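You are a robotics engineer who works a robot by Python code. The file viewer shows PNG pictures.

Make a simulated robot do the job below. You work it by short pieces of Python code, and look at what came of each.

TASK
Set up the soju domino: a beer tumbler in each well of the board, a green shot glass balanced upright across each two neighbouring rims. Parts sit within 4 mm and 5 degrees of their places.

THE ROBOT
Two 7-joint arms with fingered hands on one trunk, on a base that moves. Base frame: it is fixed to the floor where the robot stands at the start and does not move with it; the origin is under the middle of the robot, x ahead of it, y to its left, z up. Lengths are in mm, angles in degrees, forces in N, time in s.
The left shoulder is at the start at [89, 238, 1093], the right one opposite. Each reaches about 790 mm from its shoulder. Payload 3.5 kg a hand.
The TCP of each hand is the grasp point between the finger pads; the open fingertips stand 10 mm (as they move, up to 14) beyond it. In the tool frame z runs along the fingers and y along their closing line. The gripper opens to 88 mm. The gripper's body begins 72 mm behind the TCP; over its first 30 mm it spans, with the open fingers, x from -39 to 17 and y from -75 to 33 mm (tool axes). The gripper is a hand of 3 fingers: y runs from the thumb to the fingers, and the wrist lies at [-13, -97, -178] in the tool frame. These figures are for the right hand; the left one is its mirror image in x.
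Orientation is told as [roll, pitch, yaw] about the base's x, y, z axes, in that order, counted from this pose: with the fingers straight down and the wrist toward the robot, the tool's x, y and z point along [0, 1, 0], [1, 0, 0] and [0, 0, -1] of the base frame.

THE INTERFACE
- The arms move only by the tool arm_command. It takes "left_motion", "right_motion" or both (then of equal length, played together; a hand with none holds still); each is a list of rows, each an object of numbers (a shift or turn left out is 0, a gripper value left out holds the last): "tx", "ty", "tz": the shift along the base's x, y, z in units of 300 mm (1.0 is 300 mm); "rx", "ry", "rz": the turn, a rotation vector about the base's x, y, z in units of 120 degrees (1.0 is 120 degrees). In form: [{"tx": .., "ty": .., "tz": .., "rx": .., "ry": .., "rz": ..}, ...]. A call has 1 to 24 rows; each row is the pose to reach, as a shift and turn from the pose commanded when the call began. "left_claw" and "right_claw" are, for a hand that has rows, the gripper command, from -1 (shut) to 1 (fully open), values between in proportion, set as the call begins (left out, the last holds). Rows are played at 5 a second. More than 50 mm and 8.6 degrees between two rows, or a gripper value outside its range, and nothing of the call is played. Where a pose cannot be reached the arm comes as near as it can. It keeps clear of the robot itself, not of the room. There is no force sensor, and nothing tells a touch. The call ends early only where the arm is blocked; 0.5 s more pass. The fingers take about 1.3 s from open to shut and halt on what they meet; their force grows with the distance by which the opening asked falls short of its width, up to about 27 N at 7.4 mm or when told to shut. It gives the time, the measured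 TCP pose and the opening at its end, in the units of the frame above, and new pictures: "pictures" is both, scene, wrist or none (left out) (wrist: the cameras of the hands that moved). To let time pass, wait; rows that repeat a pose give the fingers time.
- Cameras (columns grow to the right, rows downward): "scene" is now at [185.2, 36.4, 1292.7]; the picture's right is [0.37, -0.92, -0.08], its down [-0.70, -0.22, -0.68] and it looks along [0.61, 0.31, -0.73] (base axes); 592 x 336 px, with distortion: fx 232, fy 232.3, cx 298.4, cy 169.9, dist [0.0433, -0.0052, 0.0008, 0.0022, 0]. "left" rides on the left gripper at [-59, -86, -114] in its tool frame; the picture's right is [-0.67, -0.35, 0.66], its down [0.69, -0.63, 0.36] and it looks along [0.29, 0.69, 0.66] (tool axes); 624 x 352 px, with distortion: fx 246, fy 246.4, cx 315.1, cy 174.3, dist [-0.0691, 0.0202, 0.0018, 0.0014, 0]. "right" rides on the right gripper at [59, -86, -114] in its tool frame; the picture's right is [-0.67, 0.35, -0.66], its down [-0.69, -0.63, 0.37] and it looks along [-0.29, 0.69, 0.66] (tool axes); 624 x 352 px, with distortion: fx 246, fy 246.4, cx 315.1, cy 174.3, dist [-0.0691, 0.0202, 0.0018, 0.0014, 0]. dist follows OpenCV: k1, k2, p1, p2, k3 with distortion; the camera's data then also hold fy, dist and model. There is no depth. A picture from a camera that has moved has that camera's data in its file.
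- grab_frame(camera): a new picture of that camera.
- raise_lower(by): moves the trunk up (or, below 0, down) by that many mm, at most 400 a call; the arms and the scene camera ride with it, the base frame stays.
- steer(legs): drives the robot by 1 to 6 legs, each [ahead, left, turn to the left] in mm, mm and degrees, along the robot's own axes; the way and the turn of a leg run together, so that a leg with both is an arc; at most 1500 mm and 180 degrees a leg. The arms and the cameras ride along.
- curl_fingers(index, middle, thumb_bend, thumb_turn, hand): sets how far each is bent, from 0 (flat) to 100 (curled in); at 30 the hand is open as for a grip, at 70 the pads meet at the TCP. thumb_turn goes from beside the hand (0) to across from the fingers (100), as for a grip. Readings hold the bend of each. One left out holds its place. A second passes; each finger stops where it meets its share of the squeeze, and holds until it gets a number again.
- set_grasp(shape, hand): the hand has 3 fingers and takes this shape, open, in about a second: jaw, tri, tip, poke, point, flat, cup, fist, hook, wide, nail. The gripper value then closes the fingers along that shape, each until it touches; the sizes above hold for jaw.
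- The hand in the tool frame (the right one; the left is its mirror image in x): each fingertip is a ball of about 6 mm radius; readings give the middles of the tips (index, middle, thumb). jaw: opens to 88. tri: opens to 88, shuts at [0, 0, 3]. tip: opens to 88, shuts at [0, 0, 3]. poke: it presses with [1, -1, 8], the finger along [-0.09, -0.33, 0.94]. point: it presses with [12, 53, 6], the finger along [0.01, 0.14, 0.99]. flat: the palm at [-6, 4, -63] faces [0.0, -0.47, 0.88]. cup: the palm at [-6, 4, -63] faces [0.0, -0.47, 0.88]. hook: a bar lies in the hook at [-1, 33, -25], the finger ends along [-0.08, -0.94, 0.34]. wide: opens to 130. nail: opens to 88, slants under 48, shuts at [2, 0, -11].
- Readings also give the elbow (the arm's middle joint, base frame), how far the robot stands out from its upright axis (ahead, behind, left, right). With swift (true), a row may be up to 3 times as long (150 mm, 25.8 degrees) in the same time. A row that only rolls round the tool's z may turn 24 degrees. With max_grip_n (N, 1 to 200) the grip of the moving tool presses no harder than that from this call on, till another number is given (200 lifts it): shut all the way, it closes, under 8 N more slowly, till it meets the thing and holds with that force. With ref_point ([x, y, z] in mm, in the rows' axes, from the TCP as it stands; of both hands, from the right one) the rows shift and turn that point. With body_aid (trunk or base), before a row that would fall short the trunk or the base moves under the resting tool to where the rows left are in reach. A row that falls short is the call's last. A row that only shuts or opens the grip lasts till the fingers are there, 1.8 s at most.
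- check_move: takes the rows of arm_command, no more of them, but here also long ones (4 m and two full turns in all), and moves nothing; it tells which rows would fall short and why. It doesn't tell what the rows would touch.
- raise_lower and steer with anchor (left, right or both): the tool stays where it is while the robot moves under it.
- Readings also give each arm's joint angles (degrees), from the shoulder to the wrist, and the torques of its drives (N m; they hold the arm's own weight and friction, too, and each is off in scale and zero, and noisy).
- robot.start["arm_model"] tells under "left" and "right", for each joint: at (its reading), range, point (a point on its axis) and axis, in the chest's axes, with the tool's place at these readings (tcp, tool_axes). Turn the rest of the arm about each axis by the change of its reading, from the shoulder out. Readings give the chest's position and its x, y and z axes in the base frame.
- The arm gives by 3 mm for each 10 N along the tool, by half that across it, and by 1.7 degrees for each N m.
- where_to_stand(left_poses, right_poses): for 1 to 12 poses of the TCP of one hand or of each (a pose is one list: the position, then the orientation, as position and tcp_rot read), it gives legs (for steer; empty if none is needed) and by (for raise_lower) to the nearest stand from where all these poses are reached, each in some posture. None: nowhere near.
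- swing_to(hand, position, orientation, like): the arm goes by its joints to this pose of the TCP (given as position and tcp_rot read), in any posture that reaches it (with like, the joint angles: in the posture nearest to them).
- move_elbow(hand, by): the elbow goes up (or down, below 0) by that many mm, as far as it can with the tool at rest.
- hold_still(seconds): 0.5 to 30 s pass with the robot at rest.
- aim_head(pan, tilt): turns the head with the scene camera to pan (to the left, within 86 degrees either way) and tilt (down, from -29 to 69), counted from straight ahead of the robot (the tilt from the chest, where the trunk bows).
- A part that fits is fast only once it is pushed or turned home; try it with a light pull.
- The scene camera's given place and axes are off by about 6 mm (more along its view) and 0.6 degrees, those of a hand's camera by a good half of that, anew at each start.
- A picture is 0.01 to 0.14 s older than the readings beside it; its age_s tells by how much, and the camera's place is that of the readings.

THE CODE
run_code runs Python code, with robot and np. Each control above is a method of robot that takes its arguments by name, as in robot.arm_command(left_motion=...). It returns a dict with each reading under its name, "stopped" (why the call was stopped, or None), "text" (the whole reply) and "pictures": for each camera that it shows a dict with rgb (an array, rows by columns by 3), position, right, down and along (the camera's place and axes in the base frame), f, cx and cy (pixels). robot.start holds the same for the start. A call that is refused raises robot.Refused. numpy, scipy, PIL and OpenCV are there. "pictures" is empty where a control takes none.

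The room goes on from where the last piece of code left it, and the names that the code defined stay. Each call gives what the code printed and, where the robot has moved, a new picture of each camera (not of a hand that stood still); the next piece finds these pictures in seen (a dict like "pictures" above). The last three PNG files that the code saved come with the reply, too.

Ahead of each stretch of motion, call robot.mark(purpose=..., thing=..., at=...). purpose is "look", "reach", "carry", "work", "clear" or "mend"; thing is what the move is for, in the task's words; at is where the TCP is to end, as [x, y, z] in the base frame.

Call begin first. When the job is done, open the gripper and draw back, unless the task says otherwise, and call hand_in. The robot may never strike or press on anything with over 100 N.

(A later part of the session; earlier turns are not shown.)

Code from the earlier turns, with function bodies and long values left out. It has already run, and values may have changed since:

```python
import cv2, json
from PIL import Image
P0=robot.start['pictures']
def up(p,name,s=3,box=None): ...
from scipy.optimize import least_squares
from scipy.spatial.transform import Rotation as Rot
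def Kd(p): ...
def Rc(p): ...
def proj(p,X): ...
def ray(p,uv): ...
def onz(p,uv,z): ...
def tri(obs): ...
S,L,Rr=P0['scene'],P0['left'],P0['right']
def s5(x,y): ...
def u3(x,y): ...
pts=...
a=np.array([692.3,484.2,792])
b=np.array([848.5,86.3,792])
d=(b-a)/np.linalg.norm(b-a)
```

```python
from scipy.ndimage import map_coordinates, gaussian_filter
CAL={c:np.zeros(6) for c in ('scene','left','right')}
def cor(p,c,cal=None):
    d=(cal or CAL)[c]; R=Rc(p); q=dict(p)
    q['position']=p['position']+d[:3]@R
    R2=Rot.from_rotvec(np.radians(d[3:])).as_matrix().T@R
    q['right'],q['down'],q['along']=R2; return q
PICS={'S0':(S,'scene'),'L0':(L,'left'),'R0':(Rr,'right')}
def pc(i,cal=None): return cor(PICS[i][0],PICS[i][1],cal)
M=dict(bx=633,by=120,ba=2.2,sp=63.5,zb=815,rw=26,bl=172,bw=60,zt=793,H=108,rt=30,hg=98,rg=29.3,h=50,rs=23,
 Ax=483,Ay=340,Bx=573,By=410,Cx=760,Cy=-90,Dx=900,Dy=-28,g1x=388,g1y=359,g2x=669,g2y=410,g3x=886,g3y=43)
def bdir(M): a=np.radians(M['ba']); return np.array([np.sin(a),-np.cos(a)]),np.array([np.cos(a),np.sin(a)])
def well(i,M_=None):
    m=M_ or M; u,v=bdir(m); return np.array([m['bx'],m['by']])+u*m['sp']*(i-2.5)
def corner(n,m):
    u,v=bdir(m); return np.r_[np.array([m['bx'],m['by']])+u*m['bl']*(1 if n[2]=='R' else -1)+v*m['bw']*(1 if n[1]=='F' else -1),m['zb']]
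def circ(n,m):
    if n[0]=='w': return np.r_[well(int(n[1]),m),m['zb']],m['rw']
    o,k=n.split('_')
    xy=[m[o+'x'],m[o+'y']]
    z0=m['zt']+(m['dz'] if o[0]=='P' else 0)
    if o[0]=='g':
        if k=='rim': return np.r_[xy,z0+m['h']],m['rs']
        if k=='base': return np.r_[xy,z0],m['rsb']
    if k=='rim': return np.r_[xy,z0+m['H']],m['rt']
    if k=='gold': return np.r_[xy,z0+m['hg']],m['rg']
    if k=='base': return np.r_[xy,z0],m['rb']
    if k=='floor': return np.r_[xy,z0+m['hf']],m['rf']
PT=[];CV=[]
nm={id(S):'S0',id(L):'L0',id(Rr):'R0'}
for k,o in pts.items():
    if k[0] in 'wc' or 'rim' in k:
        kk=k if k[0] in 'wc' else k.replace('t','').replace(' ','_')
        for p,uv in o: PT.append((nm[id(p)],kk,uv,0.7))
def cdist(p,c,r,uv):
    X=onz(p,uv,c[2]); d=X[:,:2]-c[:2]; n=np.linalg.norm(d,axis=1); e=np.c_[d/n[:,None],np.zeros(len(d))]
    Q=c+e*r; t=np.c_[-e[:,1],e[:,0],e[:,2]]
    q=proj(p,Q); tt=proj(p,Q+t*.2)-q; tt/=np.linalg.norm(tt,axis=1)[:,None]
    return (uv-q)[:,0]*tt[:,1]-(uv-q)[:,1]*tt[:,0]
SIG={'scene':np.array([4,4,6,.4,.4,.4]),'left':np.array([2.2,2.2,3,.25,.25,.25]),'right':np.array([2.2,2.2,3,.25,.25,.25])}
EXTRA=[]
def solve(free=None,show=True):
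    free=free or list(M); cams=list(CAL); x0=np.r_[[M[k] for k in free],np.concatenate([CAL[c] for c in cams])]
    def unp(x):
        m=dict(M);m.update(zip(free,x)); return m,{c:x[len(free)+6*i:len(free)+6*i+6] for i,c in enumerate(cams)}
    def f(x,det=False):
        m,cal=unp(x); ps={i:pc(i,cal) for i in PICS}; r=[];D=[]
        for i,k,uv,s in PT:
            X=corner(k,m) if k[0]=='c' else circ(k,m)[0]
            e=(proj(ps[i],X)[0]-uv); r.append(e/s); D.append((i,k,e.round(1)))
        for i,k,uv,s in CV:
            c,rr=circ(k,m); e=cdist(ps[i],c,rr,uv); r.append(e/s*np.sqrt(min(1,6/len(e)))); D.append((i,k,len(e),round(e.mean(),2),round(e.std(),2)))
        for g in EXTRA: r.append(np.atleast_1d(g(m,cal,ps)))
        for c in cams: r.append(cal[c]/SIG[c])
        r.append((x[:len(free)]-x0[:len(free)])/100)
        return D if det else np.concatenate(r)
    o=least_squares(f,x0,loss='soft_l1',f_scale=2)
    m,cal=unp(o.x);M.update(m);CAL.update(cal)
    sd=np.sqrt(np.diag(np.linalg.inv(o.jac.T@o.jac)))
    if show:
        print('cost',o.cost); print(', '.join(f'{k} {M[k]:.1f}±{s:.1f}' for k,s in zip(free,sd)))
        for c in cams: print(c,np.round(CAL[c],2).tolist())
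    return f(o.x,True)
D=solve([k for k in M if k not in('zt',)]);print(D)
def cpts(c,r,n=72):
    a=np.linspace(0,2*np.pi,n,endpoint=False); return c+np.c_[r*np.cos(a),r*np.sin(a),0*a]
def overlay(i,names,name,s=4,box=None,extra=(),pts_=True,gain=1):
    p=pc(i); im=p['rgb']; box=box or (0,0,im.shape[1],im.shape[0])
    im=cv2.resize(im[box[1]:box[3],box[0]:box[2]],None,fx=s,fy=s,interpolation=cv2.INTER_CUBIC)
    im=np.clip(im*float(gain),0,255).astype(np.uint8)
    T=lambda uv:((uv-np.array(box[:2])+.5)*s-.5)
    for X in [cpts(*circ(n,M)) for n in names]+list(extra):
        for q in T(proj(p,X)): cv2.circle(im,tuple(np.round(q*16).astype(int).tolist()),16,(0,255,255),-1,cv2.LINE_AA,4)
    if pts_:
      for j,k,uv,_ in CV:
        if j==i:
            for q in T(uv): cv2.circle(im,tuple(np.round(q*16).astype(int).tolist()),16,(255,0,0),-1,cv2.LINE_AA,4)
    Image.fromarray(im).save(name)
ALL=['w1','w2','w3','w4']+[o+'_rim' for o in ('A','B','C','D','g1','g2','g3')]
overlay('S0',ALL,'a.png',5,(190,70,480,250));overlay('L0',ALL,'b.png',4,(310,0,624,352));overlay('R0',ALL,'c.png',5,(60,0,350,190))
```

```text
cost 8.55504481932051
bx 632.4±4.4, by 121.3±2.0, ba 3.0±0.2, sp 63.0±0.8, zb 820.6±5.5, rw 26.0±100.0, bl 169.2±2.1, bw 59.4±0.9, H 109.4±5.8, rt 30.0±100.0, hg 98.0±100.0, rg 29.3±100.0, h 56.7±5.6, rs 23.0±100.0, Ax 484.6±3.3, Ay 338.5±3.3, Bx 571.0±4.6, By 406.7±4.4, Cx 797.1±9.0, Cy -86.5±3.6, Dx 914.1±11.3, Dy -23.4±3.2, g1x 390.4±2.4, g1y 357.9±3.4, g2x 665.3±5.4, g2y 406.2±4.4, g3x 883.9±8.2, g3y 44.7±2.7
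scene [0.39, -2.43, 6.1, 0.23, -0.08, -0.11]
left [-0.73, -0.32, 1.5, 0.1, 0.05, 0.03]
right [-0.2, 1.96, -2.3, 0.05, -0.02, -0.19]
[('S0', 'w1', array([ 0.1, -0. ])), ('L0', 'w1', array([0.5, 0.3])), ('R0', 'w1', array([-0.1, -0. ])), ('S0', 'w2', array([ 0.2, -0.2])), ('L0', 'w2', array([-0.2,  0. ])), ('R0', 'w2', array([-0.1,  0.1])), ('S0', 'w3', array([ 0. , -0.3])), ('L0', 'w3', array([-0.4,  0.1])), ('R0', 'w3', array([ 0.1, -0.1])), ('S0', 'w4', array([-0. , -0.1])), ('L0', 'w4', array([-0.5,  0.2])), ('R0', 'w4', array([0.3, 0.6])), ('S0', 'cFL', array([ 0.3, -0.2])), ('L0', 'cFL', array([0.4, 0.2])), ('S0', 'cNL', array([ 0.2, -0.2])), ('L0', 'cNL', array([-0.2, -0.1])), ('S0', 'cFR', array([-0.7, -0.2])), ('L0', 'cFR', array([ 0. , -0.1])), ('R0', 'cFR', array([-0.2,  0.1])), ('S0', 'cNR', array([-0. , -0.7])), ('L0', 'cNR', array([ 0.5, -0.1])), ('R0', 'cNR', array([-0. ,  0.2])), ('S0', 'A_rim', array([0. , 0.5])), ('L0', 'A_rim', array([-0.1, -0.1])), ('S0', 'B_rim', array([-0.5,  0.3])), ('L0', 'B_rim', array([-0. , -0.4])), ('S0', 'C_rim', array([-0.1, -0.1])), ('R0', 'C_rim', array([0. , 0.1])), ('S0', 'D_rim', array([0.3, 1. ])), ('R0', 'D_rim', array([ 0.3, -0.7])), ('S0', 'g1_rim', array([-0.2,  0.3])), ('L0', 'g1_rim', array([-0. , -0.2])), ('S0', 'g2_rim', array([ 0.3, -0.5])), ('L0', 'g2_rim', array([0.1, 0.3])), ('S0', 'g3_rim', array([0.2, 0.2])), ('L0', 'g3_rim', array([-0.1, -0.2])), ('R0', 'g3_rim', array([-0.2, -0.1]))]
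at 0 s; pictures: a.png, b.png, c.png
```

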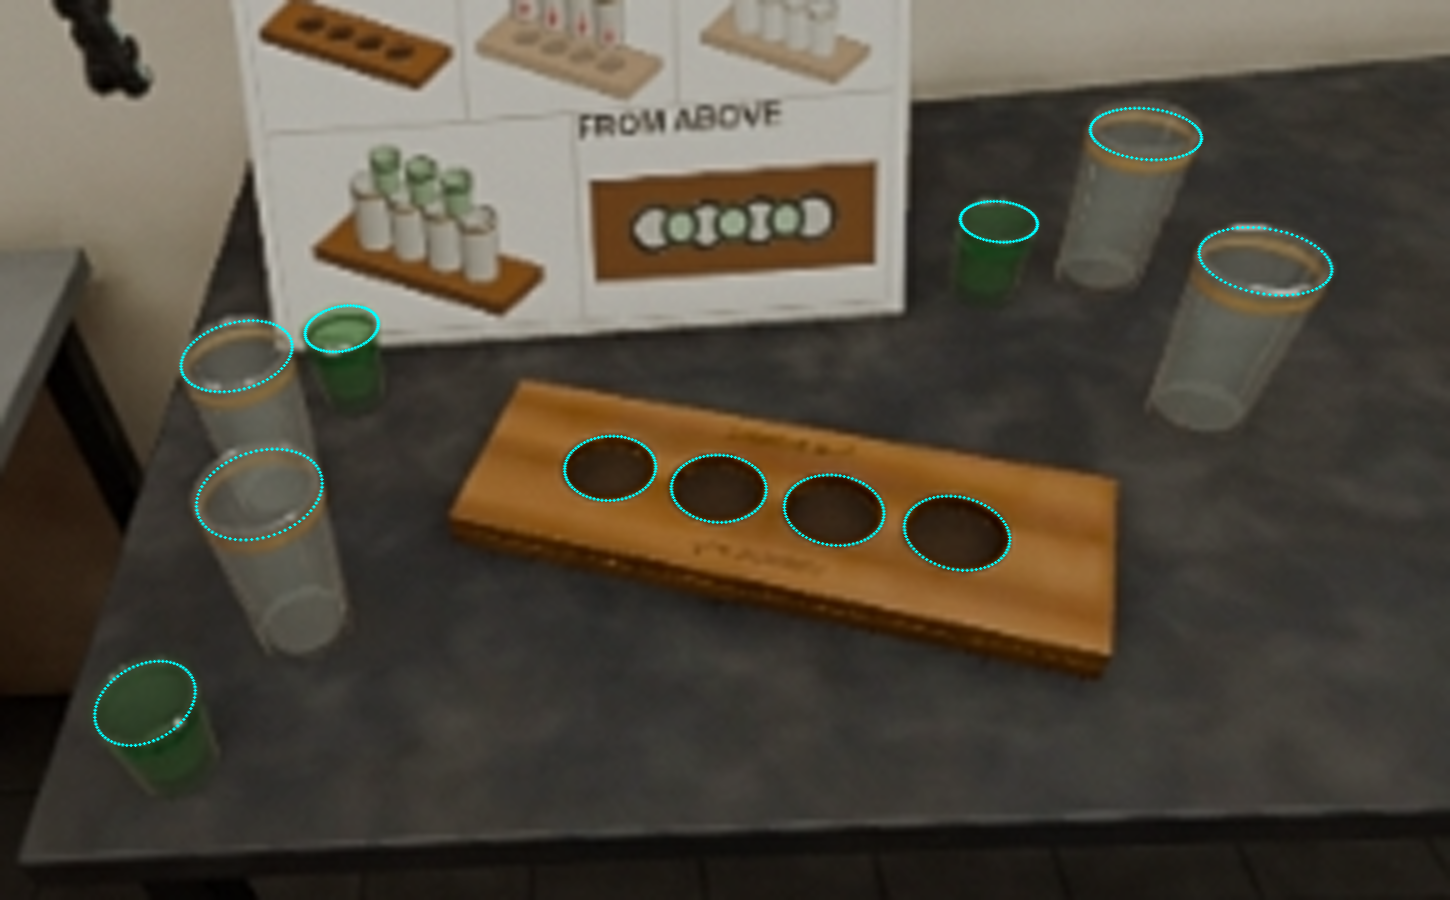

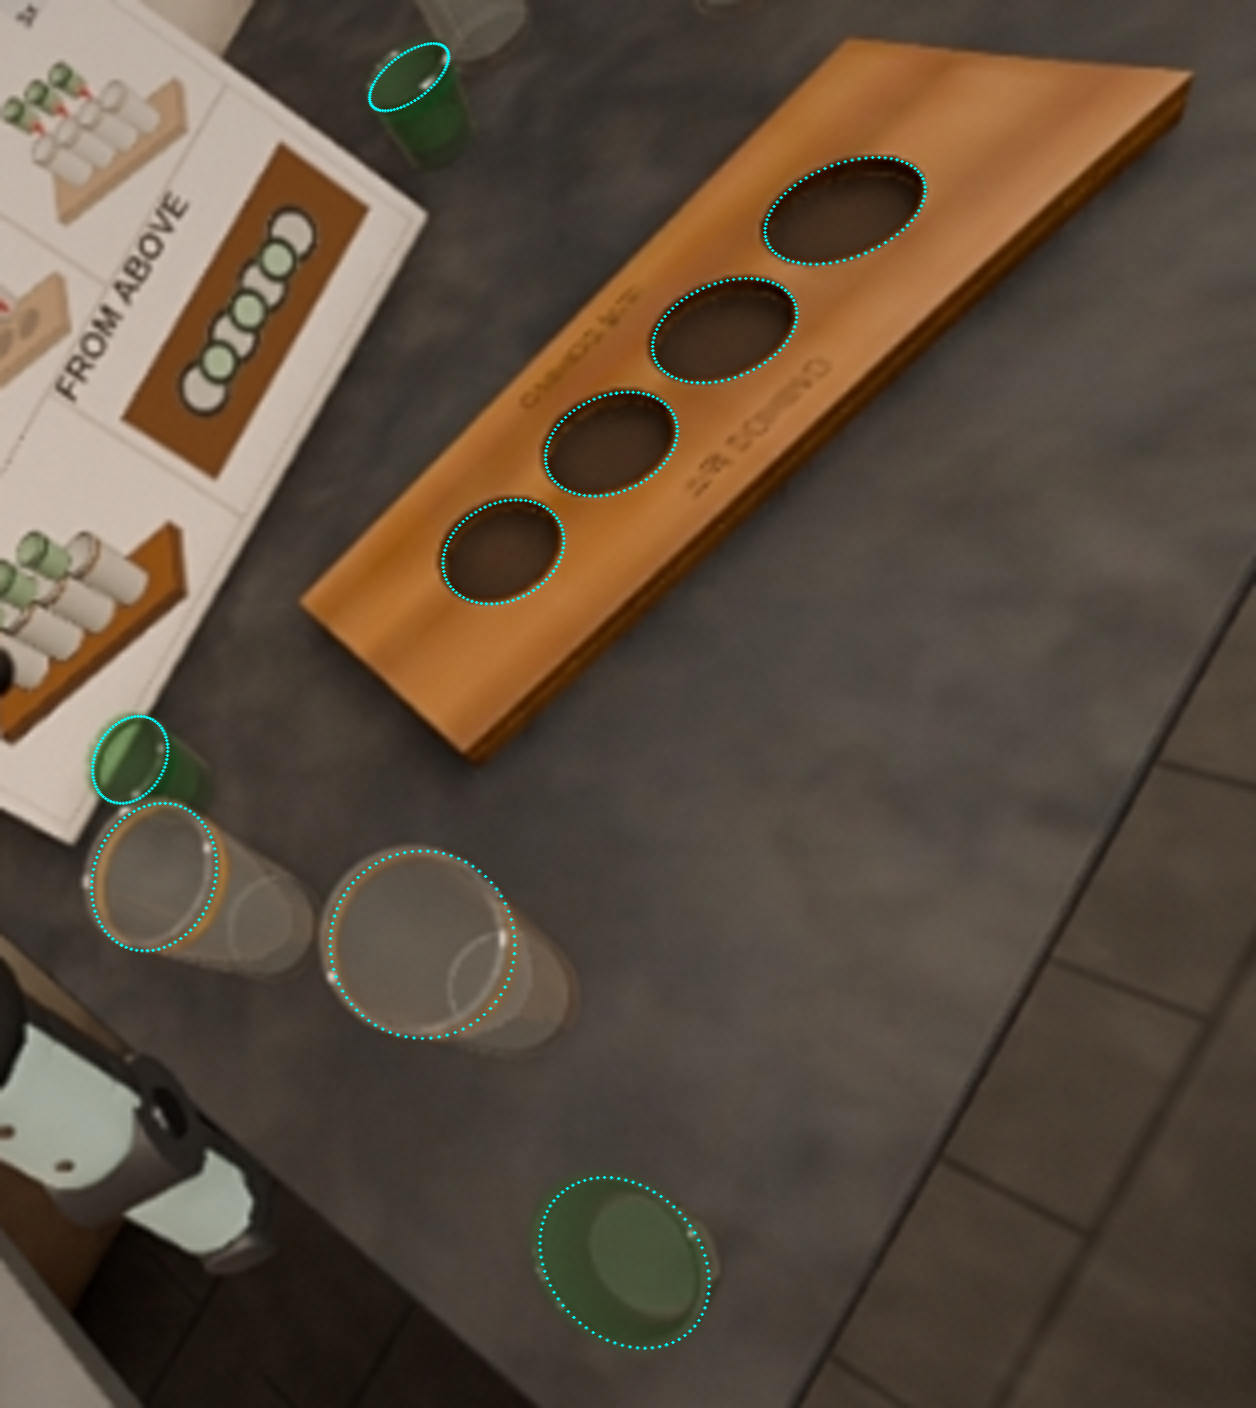

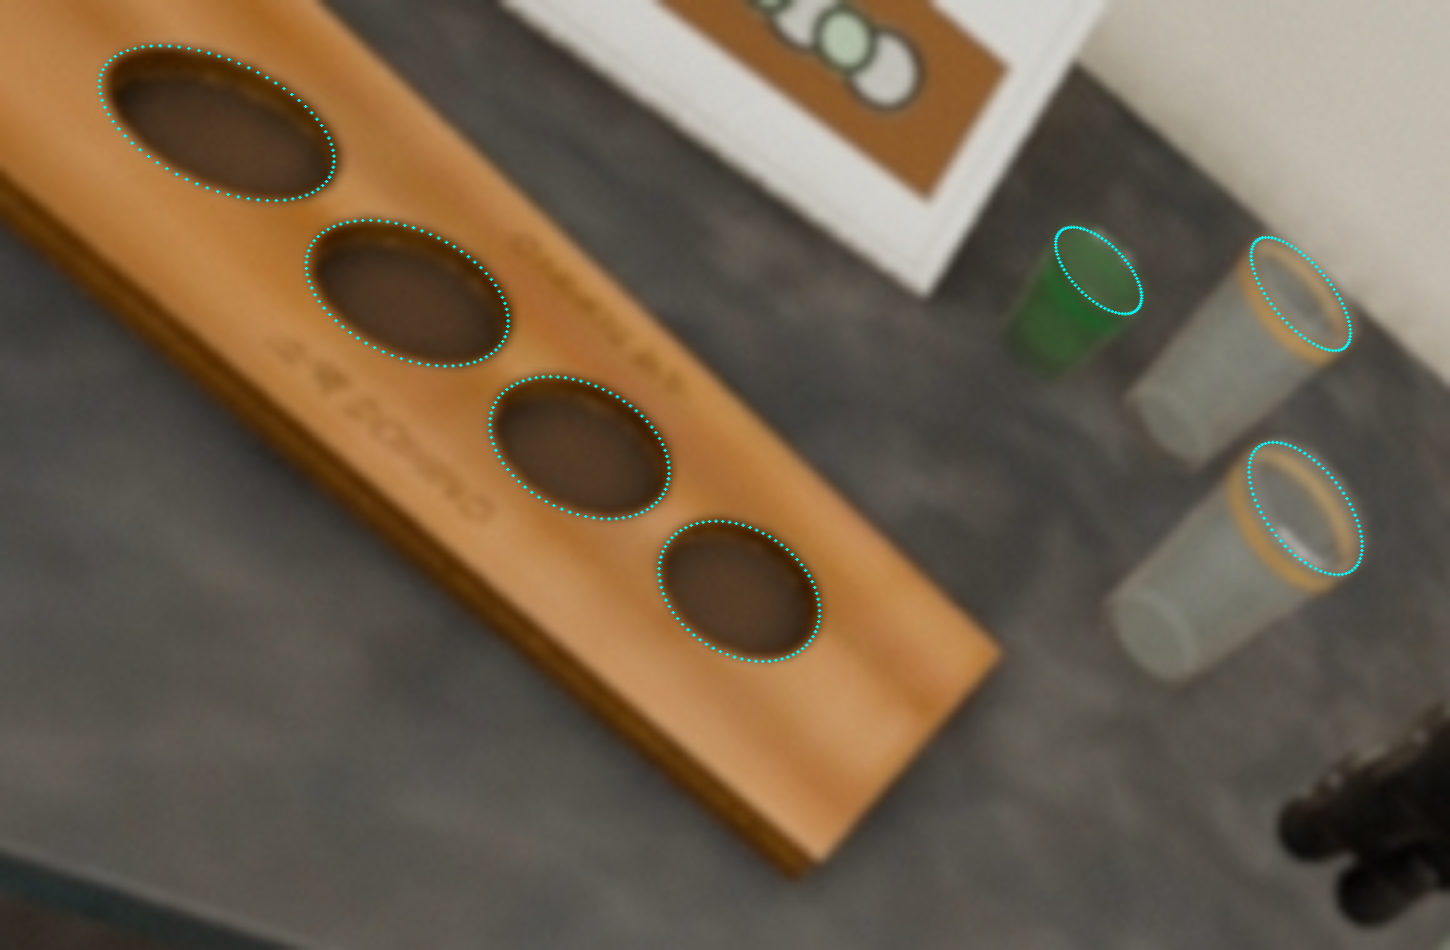

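```python
def chan(rgb,kind):
    f=rgb.astype(float)
    if kind=='R': return f[...,0]
    if kind=='lum': return f.mean(2)
    if kind=='blue': return f[...,2]
    if kind=='gold': return f[...,0]-f[...,2]
    if kind=='green': return f[...,1]-(f[...,0]+f[...,2])/2
def trace(p,X,kind,mode,w=2.5,thr=3,n=None):
    """X: closed 3D curve. mode: +1 rising outward, -1 falling outward, 0 ridge"""
    im=gaussian_filter(chan(p['rgb'],kind),0.5); q=proj(p,X); t=np.roll(q,-1,0)-np.roll(q,1,0); t/=np.linalg.norm(t,axis=1)[:,None]
    nn=np.c_[t[:,1],-t[:,0]]; 
    if ((q-q.mean(0))*nn).sum()<0: nn=-nn
    s=np.arange(-w,w+.01,.1); out=[];idx=[]
    g=lambda P:map_coordinates(im,[P[:,1],P[:,0]],order=3,mode='nearest',prefilter=False)
    from scipy.ndimage import spline_filter
    im=spline_filter(im,3)
    for j,(a,b) in enumerate(zip(q,nn)):
        if not(3<a[0]<im.shape[1]-4 and 3<a[1]<im.shape[0]-4): continue
        P=a+s[:,None]*b
        v=(g(P+.7*b)-g(P-.7*b))*mode if mode else g(P)-(g(P+2*b)+g(P-2*b))/2
        k=v.argmax()
        if 0<k<len(s)-1 and v[k]>thr: out.append(P[k]);idx.append(j)
    return np.array(out),np.array(idx)
KIND={'w':('R',1,2.5,8),'gold':('gold',0,2.5,3),'grim':('green',-1,2.5,2),'rim':('blue',0,2.2,2.5),'floor':('lum',0,2,1)}
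def addcv(i,k,sig=.35,sel=None,kind=None,w=None,n=48,rej=.6):
    kd=list(kind or KIND['w' if k[0]=='w' else 'grim' if (k[0]=='g' and k.endswith('rim')) else k.split('_')[1]])
    if w: kd[2]=w
    p=pc(i); c,r=circ(k,M); X=cpts(c,r,n); uv,idx=trace(p,X,*kd)
    if len(uv)<6: print('none',i,k);return
    if sel is not None:
        e=X[idx,:2]-c[:2]; v=c[:2]-p['position'][:2]; v/=np.linalg.norm(v)
        ang=np.degrees(np.arctan2(v[0]*e[:,1]-v[1]*e[:,0],e@v))  # 0 = far side, + = to the left
        uv=uv[sel(ang,uv)]
    o=least_squares(lambda x:np.r_[cdist(p,c+[x[0],x[1],0],r+x[2],uv),x*.05],[0,0,0],loss='cauchy',f_scale=.3)
    e=o.fun[:-3]; uv=uv[abs(e)<rej]
    CV[:]=[x for x in CV if not(x[0]==i and x[1]==k)]; CV.append((i,k,uv,sig))
    return len(uv),o.x.round(1)
for i in PICS:
    for k in ('w1','w2','w3','w4'): print(i,k,addcv(i,k))
M.update(rt=31,rg=30.5,hg=M['H']-11,rs=24)
for i,os in (('S0','ABCD'),('L0','AB'),('R0','CD')):
    for o in os: print(i,o,addcv(i,o+'_gold',w=2))
for i,os in (('L0','AB'),('S0','A')):
    for o in os: print(i,o,addcv(i,o+'_rim',w=2))
for i,o in (('L0','g1'),): print(i,o,addcv(i,o+'_rim'))
PT[:]=[(i,k,uv,1.2 if k[0]!='c' else .7) for i,k,uv,s in PT if k[0]!='w']
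D=solve([k for k in M if k not in('zt',)]);print([d for d in D if len(d)>3])
R0=np.array([[0,1,0],[1,0,0],[0,0,-1.]]).T
def Rtool(rpy): return Rot.from_euler('xyz',rpy,degrees=True).as_matrix()@R0
def tips(r,h): return np.array(r[h+'_position'])+np.array(r[h+'_fingertips'])@Rtool(r[h+'_tcp_rot']).T
def ball(p,X,r=6):
    v=X-p['position'];v/=np.linalg.norm(v);a=np.cross(v,[0,0,1]);a/=np.linalg.norm(a);b=np.cross(v,a);t=np.linspace(0,6.283,30)
    return X+r*(np.cos(t)[:,None]*a+np.sin(t)[:,None]*b)
G=[o+'_gold' for o in 'ABCD']
overlay('S0',ALL+G,'a.png',5,(190,70,480,250))
overlay('L0',ALL+G,'b.png',6,(270,140,500,345),extra=[ball(pc('L0'),t) for t in tips(robot.start,'left')],gain=1.8)
overlay('R0',ALL+G,'c.png',5,(180,30,400,320),extra=[ball(pc('R0'),t) for t in tips(robot.start,'right')],gain=1.5)
```

```text
S0 w1 (48, array([-0.3,  0.5,  0.1]))
S0 w2 (48, array([-0.5,  0.6,  0.2]))
S0 w3 (48, array([-0.4,  0.5,  0.1]))
S0 w4 (48, array([-0.4,  0.5,  0.1]))
L0 w1 (48, array([2.2, 0.3, 0.5]))
L0 w2 (48, array([1.8, 0.1, 0.5]))
L0 w3 (48, array([1.3, 0.1, 0.5]))
L0 w4 (48, array([0.9, 0.1, 0.5]))
R0 w1 (48, array([ 1.5, -0.5, -0.1]))
R0 w2 (48, array([ 1.3, -0.2, -0.1]))
R0 w3 (48, array([ 1.1,  0.1, -0.1]))
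R0 w4 (48, array([ 0.9,  0.3, -0.1]))
S0 A (38, array([ 4. ,  5.2, -0.8]))
S0 B (45, array([ 3.1,  4.1, -1. ]))
S0 C (48, array([ 4. , -0.6, -1. ]))
S0 D (34, array([11.7,  0. , -1.3]))
L0 A (15, array([ 4. ,  2.2, -0.3]))
L0 B (21, array([ 5. ,  2.1, -0.4]))
R0 C (48, array([ 4.9, -0.2, -0.7]))
R0 D (11, array([13.3,  0.1, -0.9]))
L0 A (27, array([ 3.1,  1.8, -1.8]))
L0 B (28, array([ 3.9,  1.4, -1.8]))
S0 A (39, array([ 2.6,  3.3, -2.1]))
L0 g1 (47, array([1.2, 0.9, 0.3]))
cost 32.23630096085
bx 633.4±4.5, by 121.7±1.9, ba 2.8±0.2, sp 62.7±0.7, zb 822.5±5.4, rw 26.1±0.3, bl 168.8±2.0, bw 59.5±0.9, H 115.1±4.7, rt 28.5±0.4, hg 106.7±4.8, rg 29.1±0.4, h 59.3±6.0, rs 24.0±0.4, Ax 485.9±3.0, Ay 338.3±3.0, Bx 570.6±4.0, By 404.4±3.8, Cx 791.9±6.8, Cy -85.2±3.3, Dx 915.2±8.6, Dy -23.0±3.0, g1x 392.3±2.5, g1y 357.1±3.2, g2x 664.0±6.1, g2y 404.3±4.7, g3x 883.0±8.9, g3y 45.1±3.0
scene [0.2, -3.09, 7.08, 0.4, -0.0, -0.0]
left [-0.39, -0.0, 3.15, 0.17, 0.13, -0.15]
right [0.39, 2.14, -3.96, 0.17, 0.02, -0.14]
[('S0', 'w1', 48, np.float64(0.02), np.float64(0.11)), ('S0', 'w2', 48, np.float64(-0.01), np.float64(0.11)), ('S0', 'w3', 48, np.float64(0.02), np.float64(0.12)), ('S0', 'w4', 48, np.float64(0.02), np.float64(0.11)), ('L0', 'w1', 48, np.float64(-0.11), np.float64(0.12)), ('L0', 'w2', 48, np.float64(-0.11), np.float64(0.11)), ('L0', 'w3', 48, np.float64(-0.13), np.float64(0.1)), ('L0', 'w4', 48, np.float64(-0.15), np.float64(0.13)), ('R0', 'w1', 48, np.float64(0.12), np.float64(0.12)), ('R0', 'w2', 48, np.float64(0.11), np.float64(0.09)), ('R0', 'w3', 48, np.float64(0.1), np.float64(0.1)), ('R0', 'w4', 48, np.float64(0.14), np.float64(0.09)), ('S0', 'A_gold', 38, np.float64(0.01), np.float64(0.18)), ('S0', 'B_gold', 45, np.float64(0.03), np.float64(0.18)), ('S0', 'C_gold', 48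, np.float64(0.05), np.float64(0.17)), ('S0', 'D_gold', 34, np.float64(0.11), np.float64(0.16)), ('L0', 'A_gold', 15, np.float64(-0.11), np.float64(0.11)), ('L0', 'B_gold', 21, np.float64(-0.05), np.float64(0.12)), ('R0', 'C_gold', 48, np.float64(0.01), np.float64(0.14)), ('R0', 'D_gold', 11, np.float64(0.09), np.float64(0.23)), ('L0', 'A_rim', 27, np.float64(-0.01), np.float64(0.17)), ('L0', 'B_rim', 28, np.float64(-0.03), np.float64(0.25)), ('S0', 'A_rim', 39, np.float64(0.01), np.float64(0.21)), ('L0', 'g1_rim', 47, np.float64(-0.01), np.float64(0.18))]
at 0 s; pictures: a.png, b.png, c.png
```

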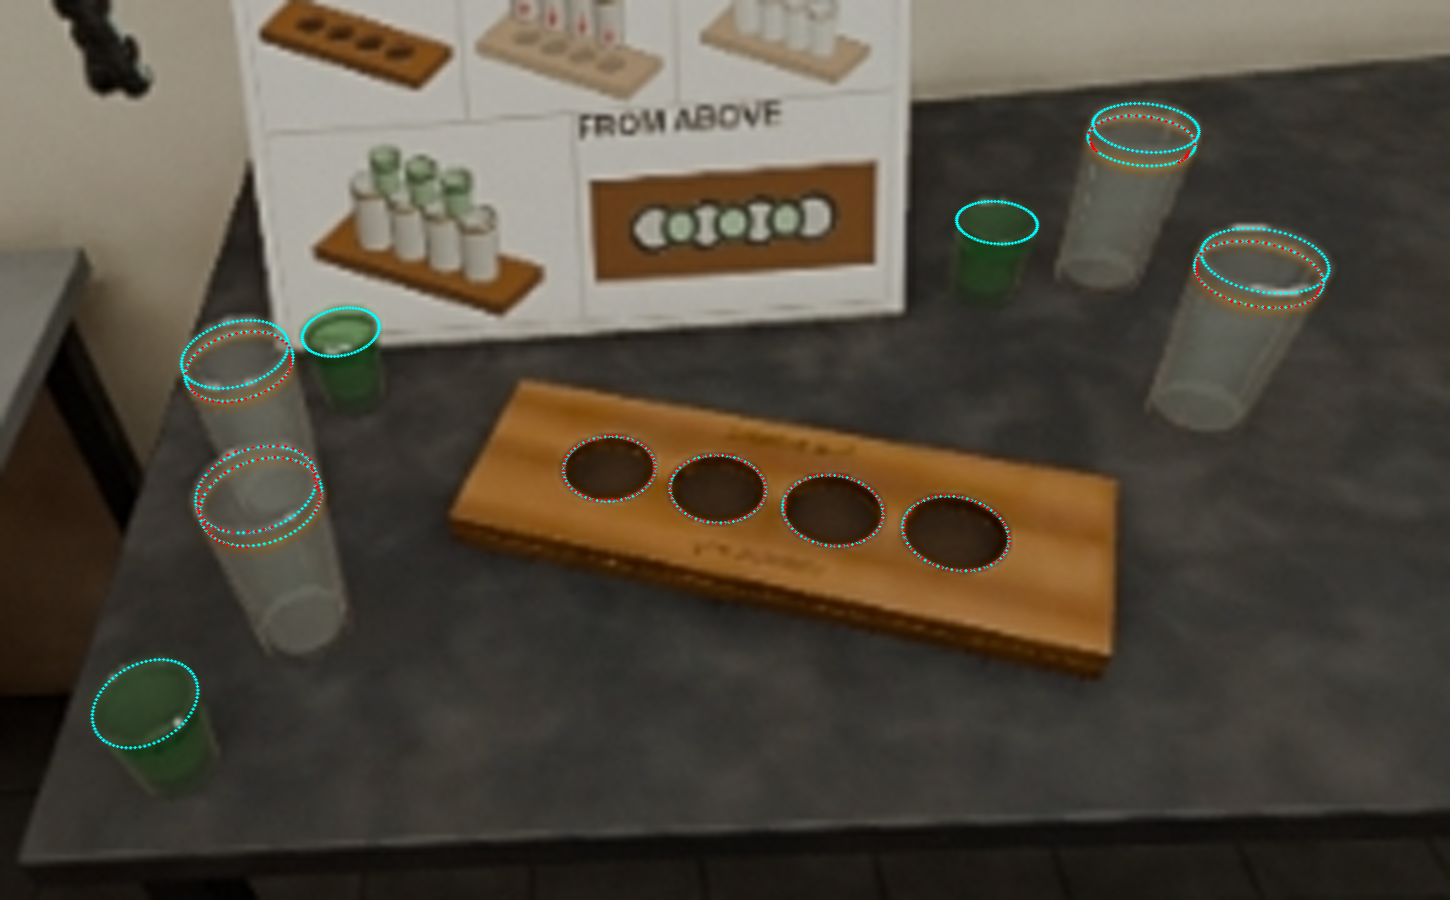

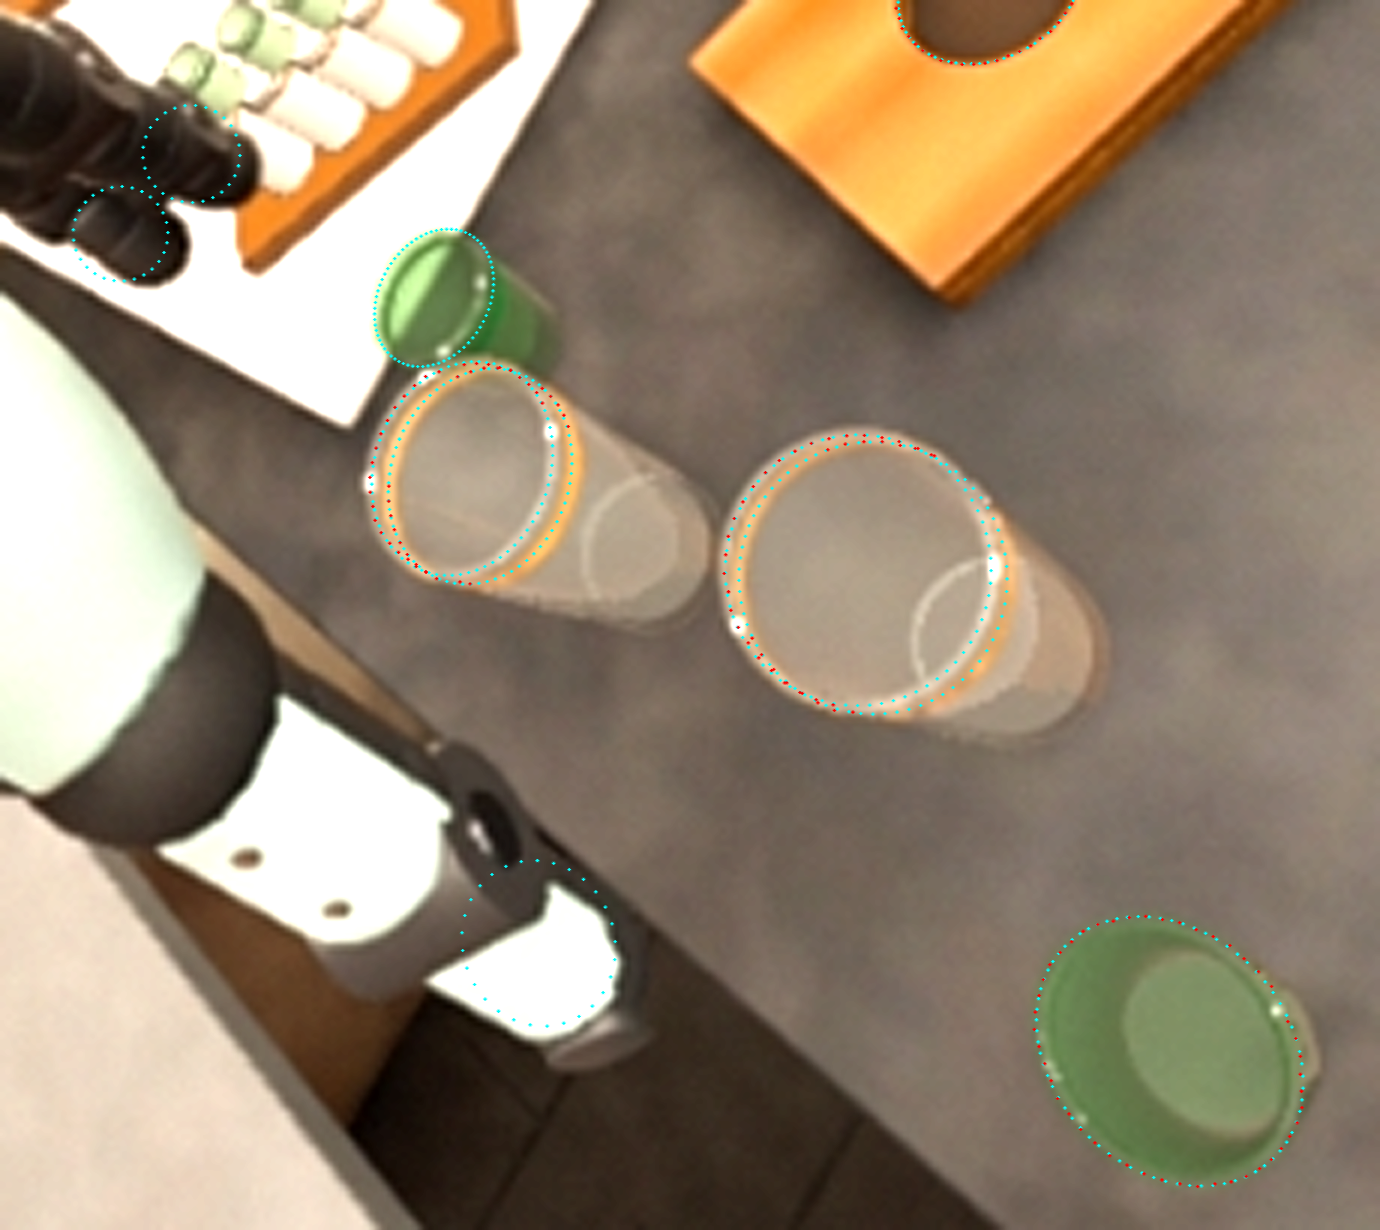

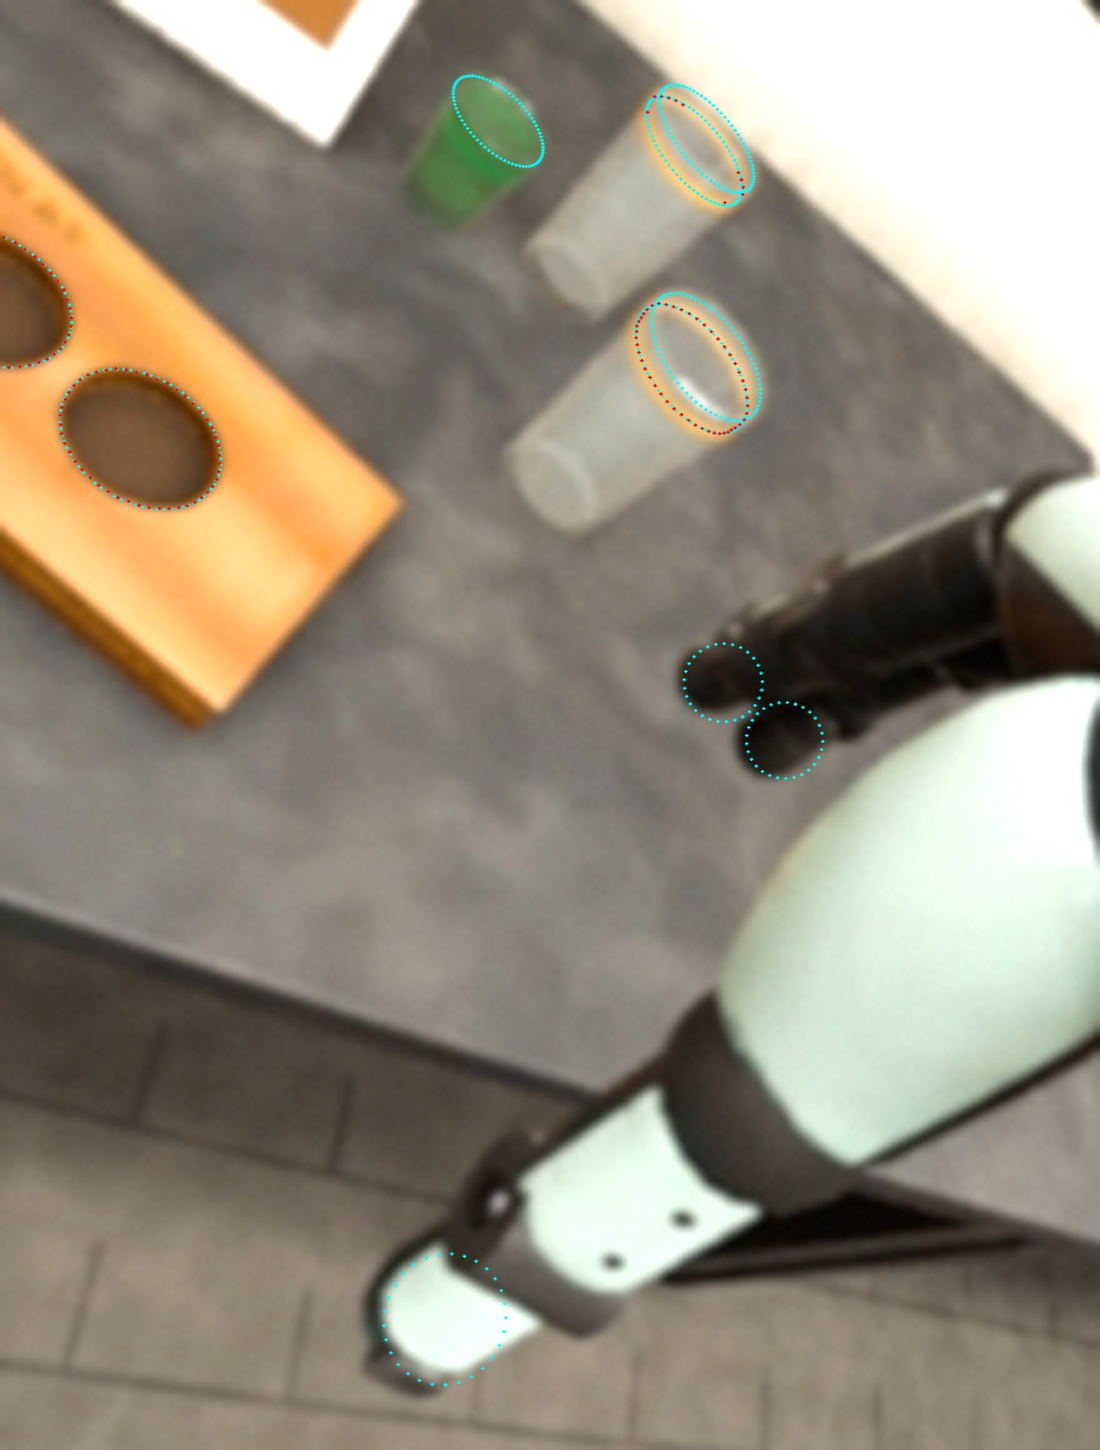

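```python
def W(l=None,r=None):
    kw={}
    if l: kw['left_poses']=l
    if r: kw['right_poses']=r
    o=robot.where_to_stand(**kw); return o['text']
lp=[[486,338,885,0,0,0],[571,404,885,0,0,0],[392,357,835,0,0,0],[664,404,835,0,0,0],[629,216,905,0,0,3],[632,153,905,0,0,3],[632,153,990,0,0,3],[632,153,1040,0,0,3]]
print(W(l=lp))
for yaw in (0,20):
    rp=[[792,-85,885,0,0,yaw],[915,-23,885,0,0,yaw],[883,45,835,0,0,yaw],[635,90,905,0,0,yaw],[638,28,905,0,0,yaw],[637,60,1040,0,0,yaw]]
    print(yaw,W(r=rp)); print(W(l=lp[:2]+lp[2:6],r=rp))
for p in lp: print(p,W(l=[p]))
for p in rp: print(p,W(r=[p]))
```

```text
legs: [[0.0, 0.0, -15.0]]
by: 0.0
0 legs: [[300.0, 0.0, 0.0]]
by: 0.0
legs: [[150.0, -75.0, 0.0], [0.0, 0.0, 30.0]]
by: -100.0
20 legs: [[300.0, 0.0, 0.0]]
by: 0.0
legs: [[150.0, -75.0, 0.0], [0.0, 0.0, 30.0]]
by: -100.0
[486, 338, 885, 0, 0, 0] legs: []
by: 0.0
[571, 404, 885, 0, 0, 0] legs: []
by: 0.0
[392, 357, 835, 0, 0, 0] legs: []
by: 0.0
[664, 404, 835, 0, 0, 0] legs: []
by: -100.0
[629, 216, 905, 0, 0, 3] legs: []
by: 0.0
[632, 153, 905, 0, 0, 3] legs: []
by: 0.0
[632, 153, 990, 0, 0, 3] legs: []
by: 0.0
[632, 153, 1040, 0, 0, 3] legs: []
by: 0.0
[792, -85, 885, 0, 0, 20] legs: [[150.0, 75.0, 0.0]]
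by: 0.0
[915, -23, 885, 0, 0, 20] legs: [[300.0, 0.0, 0.0]]
by: 0.0
[883, 45, 835, 0, 0, 20] legs: [[225.0, 75.0, 0.0]]
by: -100.0
[635, 90, 905, 0, 0, 20] legs: [[75.0, 0.0, 0.0]]
by: 0.0
[638, 28, 905, 0, 0, 20] legs: []
by: -100.0
[637, 60, 1040, 0, 0, 20] legs: [[75.0, 0.0, 0.0]]
by: 0.0
at 0 s; pictures: scene
```

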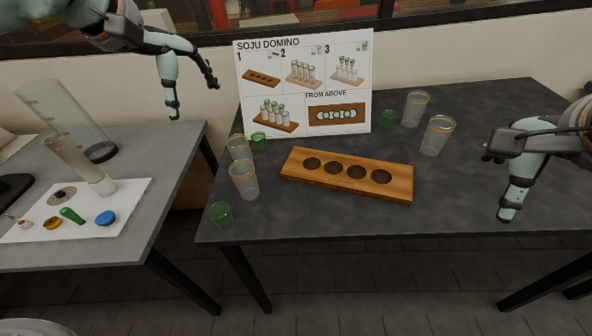

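```python
AM=robot.start['arm_model']
def fk(h,q):
    m=AM[h]; R=np.eye(3); t=np.zeros(3); P=[];A=[]
    for p,a,q0,qq in zip(m['point'],m['axis'],m['at'],q):
        p=np.array(p);a=np.array(a)/np.linalg.norm(a)
        P.append(R@p+t);A.append(R@a)
        Rj=cv2.Rodrigues(a*np.radians(qq-q0))[0]
        t=R@(p-Rj@p)+t; R=R@Rj
    return R@np.array(m['tcp'])+t,R@np.array(m['tool_axes']).T,np.array(P),np.array(A)
def ik(h,pos,Rt,q0,chest,it=60,k0=0.15):
    cp,cR=chest; pos=cR.T@(np.array(pos)-cp); Rt=cR.T@Rt
    rg=np.array(AM[h]['range']); q=np.array(q0,float)
    for i in range(it):
        p,R,P,A=fk(h,q); e=np.r_[pos-p,cv2.Rodrigues(Rt@R.T)[0].ravel()*300]
        J=np.r_[np.cross(A,p-P).T,A.T*300]*np.pi/180
        lo=q-rg[:,0];hi=rg[:,1]-q
        g=(np.maximum(0,25-lo)-np.maximum(0,25-hi))*k0*(i<it-10)
        Jp=J.T@np.linalg.inv(J@J.T+.05*np.eye(6)); dq=Jp@e+(np.eye(7)-Jp@J)@g
        dq*=min(1,10/max(abs(dq).max(),1e-9)); q=np.clip(q+dq,rg[:,0],rg[:,1])
    p,R,P,A=fk(h,q); err=np.linalg.norm(np.r_[pos-p,cv2.Rodrigues(Rt@R.T)[0].ravel()*300])
    return q,err,np.minimum(q-rg[:,0],rg[:,1]-q).min(),cp+P@cR.T
C0=(np.array(robot.start['chest position']),np.array(robot.start['chest axes']).T)
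def chest_at(x,y,th,dz):
    Rz=Rot.from_euler('z',th,degrees=True).as_matrix(); return (Rz@(C0[0]+[0,0,dz])+[x,y,0],Rz@C0[1])
for h in('left','right'):
    p,R,P,A=fk(h,AM[h]['at']); print(C0[0]+C0[1]@p,np.linalg.norm(np.diff(P,axis=0),axis=1))
print('legs',onz(S,(268,312),0),onz(S,(500,305),0),onz(S,(216,314),0))
TL={'A':([486,338,885],(0,20)),'B':([571,404,885],(0,20)),'g1':([392,357,835],(0,20,40)),'g2':([664,404,835],(0,20)),'w1':([630,216,905],(3,)),'w2':([632,153,905],(3,)),'s12':([631,184,970],(3,)),'s23':([633,122,970],(3,-15))}
TR={'C':([792,-85,885],(0,20,35)),'D':([915,-23,885],(20,35)),'Dup':([915,-23,1000],(20,35)),'g3':([883,45,835],(20,35)),'w3':([635,90,905],(3,20)),'w4':([638,28,905],(3,20)),'s34':([637,59,970],(3,20))}
def survey(x,y,th,dz):
    ch=chest_at(x,y,th,dz); print('stand',x,y,th,dz)
    for h,T in(('left',TL),('right',TR)):
        s=''
        for n,(p,ys) in T.items():
            for yw in ys:
                q,e,mg,P=ik(h,p,Rtool([0,0,yw]),AM[h]['at'],ch); s+=f' {n}/{yw}: e{e:.0f} m{mg:.0f} el{q[3]:.0f} |'
        print(h,s)
for a in((150,-75,30,-100),(200,-60,22,-50),(220,-50,22,0),(200,-60,22,-100),(200,0,22,-50)): survey(*a)
```

```text
[ 442.4  339.  1112.2] [ 67.4  90.3 212.8  95.9 194.4  54.9]
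[ 452.1 -101.4 1049. ] [ 67.4  90.3 212.7  95.8 194.5  55.1]
legs [[353.9 375.8   0. ]] [[ 777.9 -606.     0. ]] [[255.5 613.8   0. ]]
stand 150 -75 30 -100
left  A/0: e0 m23 el121 | A/20: e0 m19 el125 | B/0: e0 m50 el94 | B/20: e0 m45 el99 | g1/0: e0 m9 el135 | g1/20: e0 m3 el141 | g1/40: e0 m1 el143 | g2/0: e0 m61 el69 | g2/20: e0 m62 el75 | w1/3: e0 m46 el98 | w2/3: e0 m46 el98 | s12/3: e0 m48 el94 | s23/3: e0 m46 el93 | s23/-15: e0 m48 el91 |
right  C/0: e0 m23 el112 | C/20: e0 m31 el112 | C/35: e0 m15 el110 | D/20: e0 m15 el72 | D/35: e22 m0 el69 | Dup/20: e0 m2 el61 | Dup/35: e93 m0 el57 | g3/20: e0 m25 el74 | g3/35: e0 m11 el72 | w3/3: e0 m24 el115 | w3/20: e0 m23 el119 | w4/3: e0 m18 el126 | w4/20: e0 m15 el129 | s34/3: e0 m25 el116 | s34/20: e0 m24 el120 |
stand 200 -60 22 -50
left  A/0: e0 m5 el139 | A/20: e0 m0 el144 | B/0: e0 m29 el115 | B/20: e0 m24 el120 | g1/0: e64 m0 el144 | g1/20: e122 m0 el144 | g1/40: e140 m0 el144 | g2/0: e0 m48 el96 | g2/20: e0 m44 el100 | w1/3: e0 m23 el121 | w2/3: e0 m23 el121 | s12/3: e0 m25 el119 | s23/3: e0 m27 el117 | s23/-15: e0 m28 el116 |
right  C/0: e0 m19 el118 | C/20: e0 m24 el119 | C/35: e0 m25 el117 | D/20: e0 m24 el80 | D/35: e0 m8 el78 | Dup/20: e0 m14 el75 | Dup/35: e16 m0 el73 | g3/20: e0 m25 el80 | g3/35: e0 m20 el79 | w3/3: e0 m23 el118 | w3/20: e0 m21 el122 | w4/3: e0 m14 el130 | w4/20: e0 m11 el133 | s34/3: e0 m23 el121 | s34/20: e0 m19 el125 |
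stand 220 -50 22 0
left  A/0: e0 m0 el144 | A/20: e30 m0 el144 | B/0: e0 m24 el120 | B/20: e0 m19 el125 | g1/0: e76 m0 el144 | g1/20: e136 m0 el144 | g1/40: e156 m0 el144 | g2/0: e0 m44 el100 | g2/20: e0 m40 el104 | w1/3: e0 m18 el126 | w2/3: e0 m19 el125 | s12/3: e0 m18 el126 | s23/3: e0 m20 el124 | s23/-15: e0 m21 el123 |
right  C/0: e0 m12 el123 | C/20: e0 m17 el123 | C/35: e0 m23 el121 | D/20: e0 m27 el87 | D/35: e0 m17 el85 | Dup/20: e0 m21 el86 | Dup/35: e0 m6 el84 | g3/20: e0 m22 el85 | g3/35: e0 m25 el84 | w3/3: e0 m21 el122 | w3/20: e0 m18 el126 | w4/3: e0 m10 el134 | w4/20: e0 m6 el138 | s34/3: e0 m16 el128 | s34/20: e0 m12 el132 |
stand 200 -60 22 -100
left  A/0: e0 m6 el138 | A/20: e0 m2 el142 | B/0: e0 m30 el114 | B/20: e0 m25 el119 | g1/0: e67 m0 el144 | g1/20: e126 m0 el144 | g1/40: e151 m0 el144 | g2/0: e0 m48 el96 | g2/20: e0 m43 el101 | w1/3: e0 m25 el119 | w2/3: e0 m25 el119 | s12/3: e0 m29 el115 | s23/3: e0 m30 el114 | s23/-15: e0 m31 el113 |
right  C/0: e0 m22 el117 | C/20: e0 m26 el118 | C/35: e0 m20 el116 | D/20: e0 m20 el79 | D/35: e0 m3 el77 | Dup/20: e0 m8 el70 | Dup/35: e49 m0 el67 | g3/20: e0 m27 el80 | g3/35: e0 m17 el79 | w3/3: e0 m24 el116 | w3/20: e0 m24 el120 | w4/3: e0 m16 el128 | w4/20: e0 m13 el131 | s34/3: e0 m25 el117 | s34/20: e0 m23 el121 |
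stand 200 0 22 -50
left  A/0: e22 m0 el144 | A/20: e43 m0 el144 | B/0: e0 m20 el124 | B/20: e0 m16 el128 | g1/0: e178 m0 el144 | g1/20: e243 m0 el144 | g1/40: e188 m0 el144 | g2/0: e0 m41 el103 | g2/20: e0 m37 el107 | w1/3: e0 m23 el121 | w2/3: e0 m25 el119 | s12/3: e0 m26 el118 | s23/3: e0 m30 el114 | s23/-15: e0 m30 el114 |
right  C/0: e0 m19 el123 | C/20: e0 m22 el122 | C/35: e0 m20 el119 | D/20: e0 m22 el86 | D/35: e0 m3 el83 | Dup/20: e0 m11 el81 | Dup/35: e40 m0 el78 | g3/20: e0 m25 el89 | g3/35: e0 m19 el87 | w3/3: e0 m14 el130 | w3/20: e0 m11 el133 | w4/3: e0 m4 el140 | w4/20: e0 m1 el143 | s34/3: e0 m12 el132 | s34/20: e0 m9 el135 |
at 0 s; pictures: none, as the robot has not moved
```

```python
import itertools,time
TL={'A':([486,338,885],(0,)),'g1':([392,357,835],(-20,0)),'g2':([664,404,835],(0,)),'s23':([633,122,990],(3,))}
TR={'D':([915,-23,885],(10,25)),'Dup':([905,-30,950],(10,25)),'g3':([883,45,835],(25,)),'w4':([638,28,905],(5,)),'Cup':([750,-60,1000],(15,))}
res=[];t0=time.time()
for x,y,th,dz in itertools.product((140,170,200),(-70,-110,-150),(22,30,38),(0,-60)):
    ch=chest_at(x,y,th,dz); d={}
    for h,T in(('left',TL),('right',TR)):
        for n,(p,ys) in T.items():
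            v=[]
            for yw in ys:
                q,e,mg,P=ik(h,p,Rtool([0,0,yw]),AM[h]['at'],ch,it=40); v.append(round(mg-e))
            d[n]=max(v)
    res.append((min(d.values()),(x,y,th,dz),round(441-.927*x-.375*y),d))
res.sort(key=lambda r:-r[0])
for r in res[:16]: print(r)
print(time.time()-t0)
```

```text
(21, (170, -150, 30, -60), 340, {'A': 29, 'g1': 26, 'g2': 57, 's23': 44, 'D': 27, 'Dup': 26, 'g3': 25, 'w4': 21, 'Cup': 27})
(21, (200, -150, 30, -60), 312, {'A': 25, 'g1': 23, 'g2': 67, 's23': 36, 'D': 25, 'Dup': 27, 'g3': 25, 'w4': 21, 'Cup': 27})
(20, (140, -110, 30, -60), 352, {'A': 28, 'g1': 23, 'g2': 56, 's23': 49, 'D': 25, 'Dup': 21, 'g3': 21, 'w4': 20, 'Cup': 30})
(19, (140, -150, 30, -60), 367, {'A': 35, 'g1': 31, 'g2': 44, 's23': 51, 'D': 24, 'Dup': 20, 'g3': 19, 'w4': 21, 'Cup': 28})
(19, (170, -110, 30, -60), 325, {'A': 23, 'g1': 19, 'g2': 63, 's23': 44, 'D': 28, 'Dup': 26, 'g3': 27, 'w4': 19, 'Cup': 28})
(19, (170, -150, 22, 0), 340, {'A': 24, 'g1': 23, 'g2': 67, 's23': 32, 'D': 26, 'Dup': 26, 'g3': 20, 'w4': 19, 'Cup': 24})
(19, (170, -150, 38, -60), 340, {'A': 36, 'g1': 33, 'g2': 39, 's23': 48, 'D': 27, 'Dup': 29, 'g3': 28, 'w4': 19, 'Cup': 26})
(19, (200, -150, 22, 0), 312, {'A': 19, 'g1': 20, 'g2': 67, 's23': 25, 'D': 24, 'Dup': 25, 'g3': 25, 'w4': 19, 'Cup': 23})
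(18, (170, -150, 22, -60), 340, {'A': 24, 'g1': 21, 'g2': 69, 's23': 35, 'D': 24, 'Dup': 21, 'g3': 18, 'w4': 22, 'Cup': 28})
(18, (200, -150, 22, -60), 312, {'A': 19, 'g1': 18, 'g2': 65, 's23': 28, 'D': 25, 'Dup': 26, 'g3': 25, 'w4': 22, 'Cup': 27})
(17, (140, -150, 30, 0), 367, {'A': 35, 'g1': 33, 'g2': 40, 's23': 49, 'D': 28, 'Dup': 26, 'g3': 21, 'w4': 17, 'Cup': 24})
(17, (170, -150, 30, 0), 340, {'A': 30, 'g1': 29, 'g2': 54, 's23': 41, 'D': 25, 'Dup': 26, 'g3': 27, 'w4': 17, 'Cup': 23})
(17, (200, -150, 30, 0), 312, {'A': 25, 'g1': 25, 'g2': 65, 's23': 33, 'D': 28, 'Dup': 24, 'g3': 24, 'w4': 17, 'Cup': 23})
(16, (140, -70, 30, -60), 337, {'A': 23, 'g1': 16, 'g2': 58, 's23': 47, 'D': 25, 'Dup': 20, 'g3': 22, 'w4': 16, 'Cup': 30})
(16, (200, -150, 38, 0), 312, {'A': 31, 'g1': 31, 'g2': 50, 's23': 42, 'D': 29, 'Dup': 28, 'g3': 22, 'w4': 16, 'Cup': 16})
(16, (200, -150, 38, -60), 312, {'A': 31, 'g1': 29, 'g2': 53, 's23': 45, 'D': 27, 'Dup': 27, 'g3': 24, 'w4': 16, 'Cup': 20})
14.351579666137695
at 0 s; pictures: none, as the robot has not moved
```

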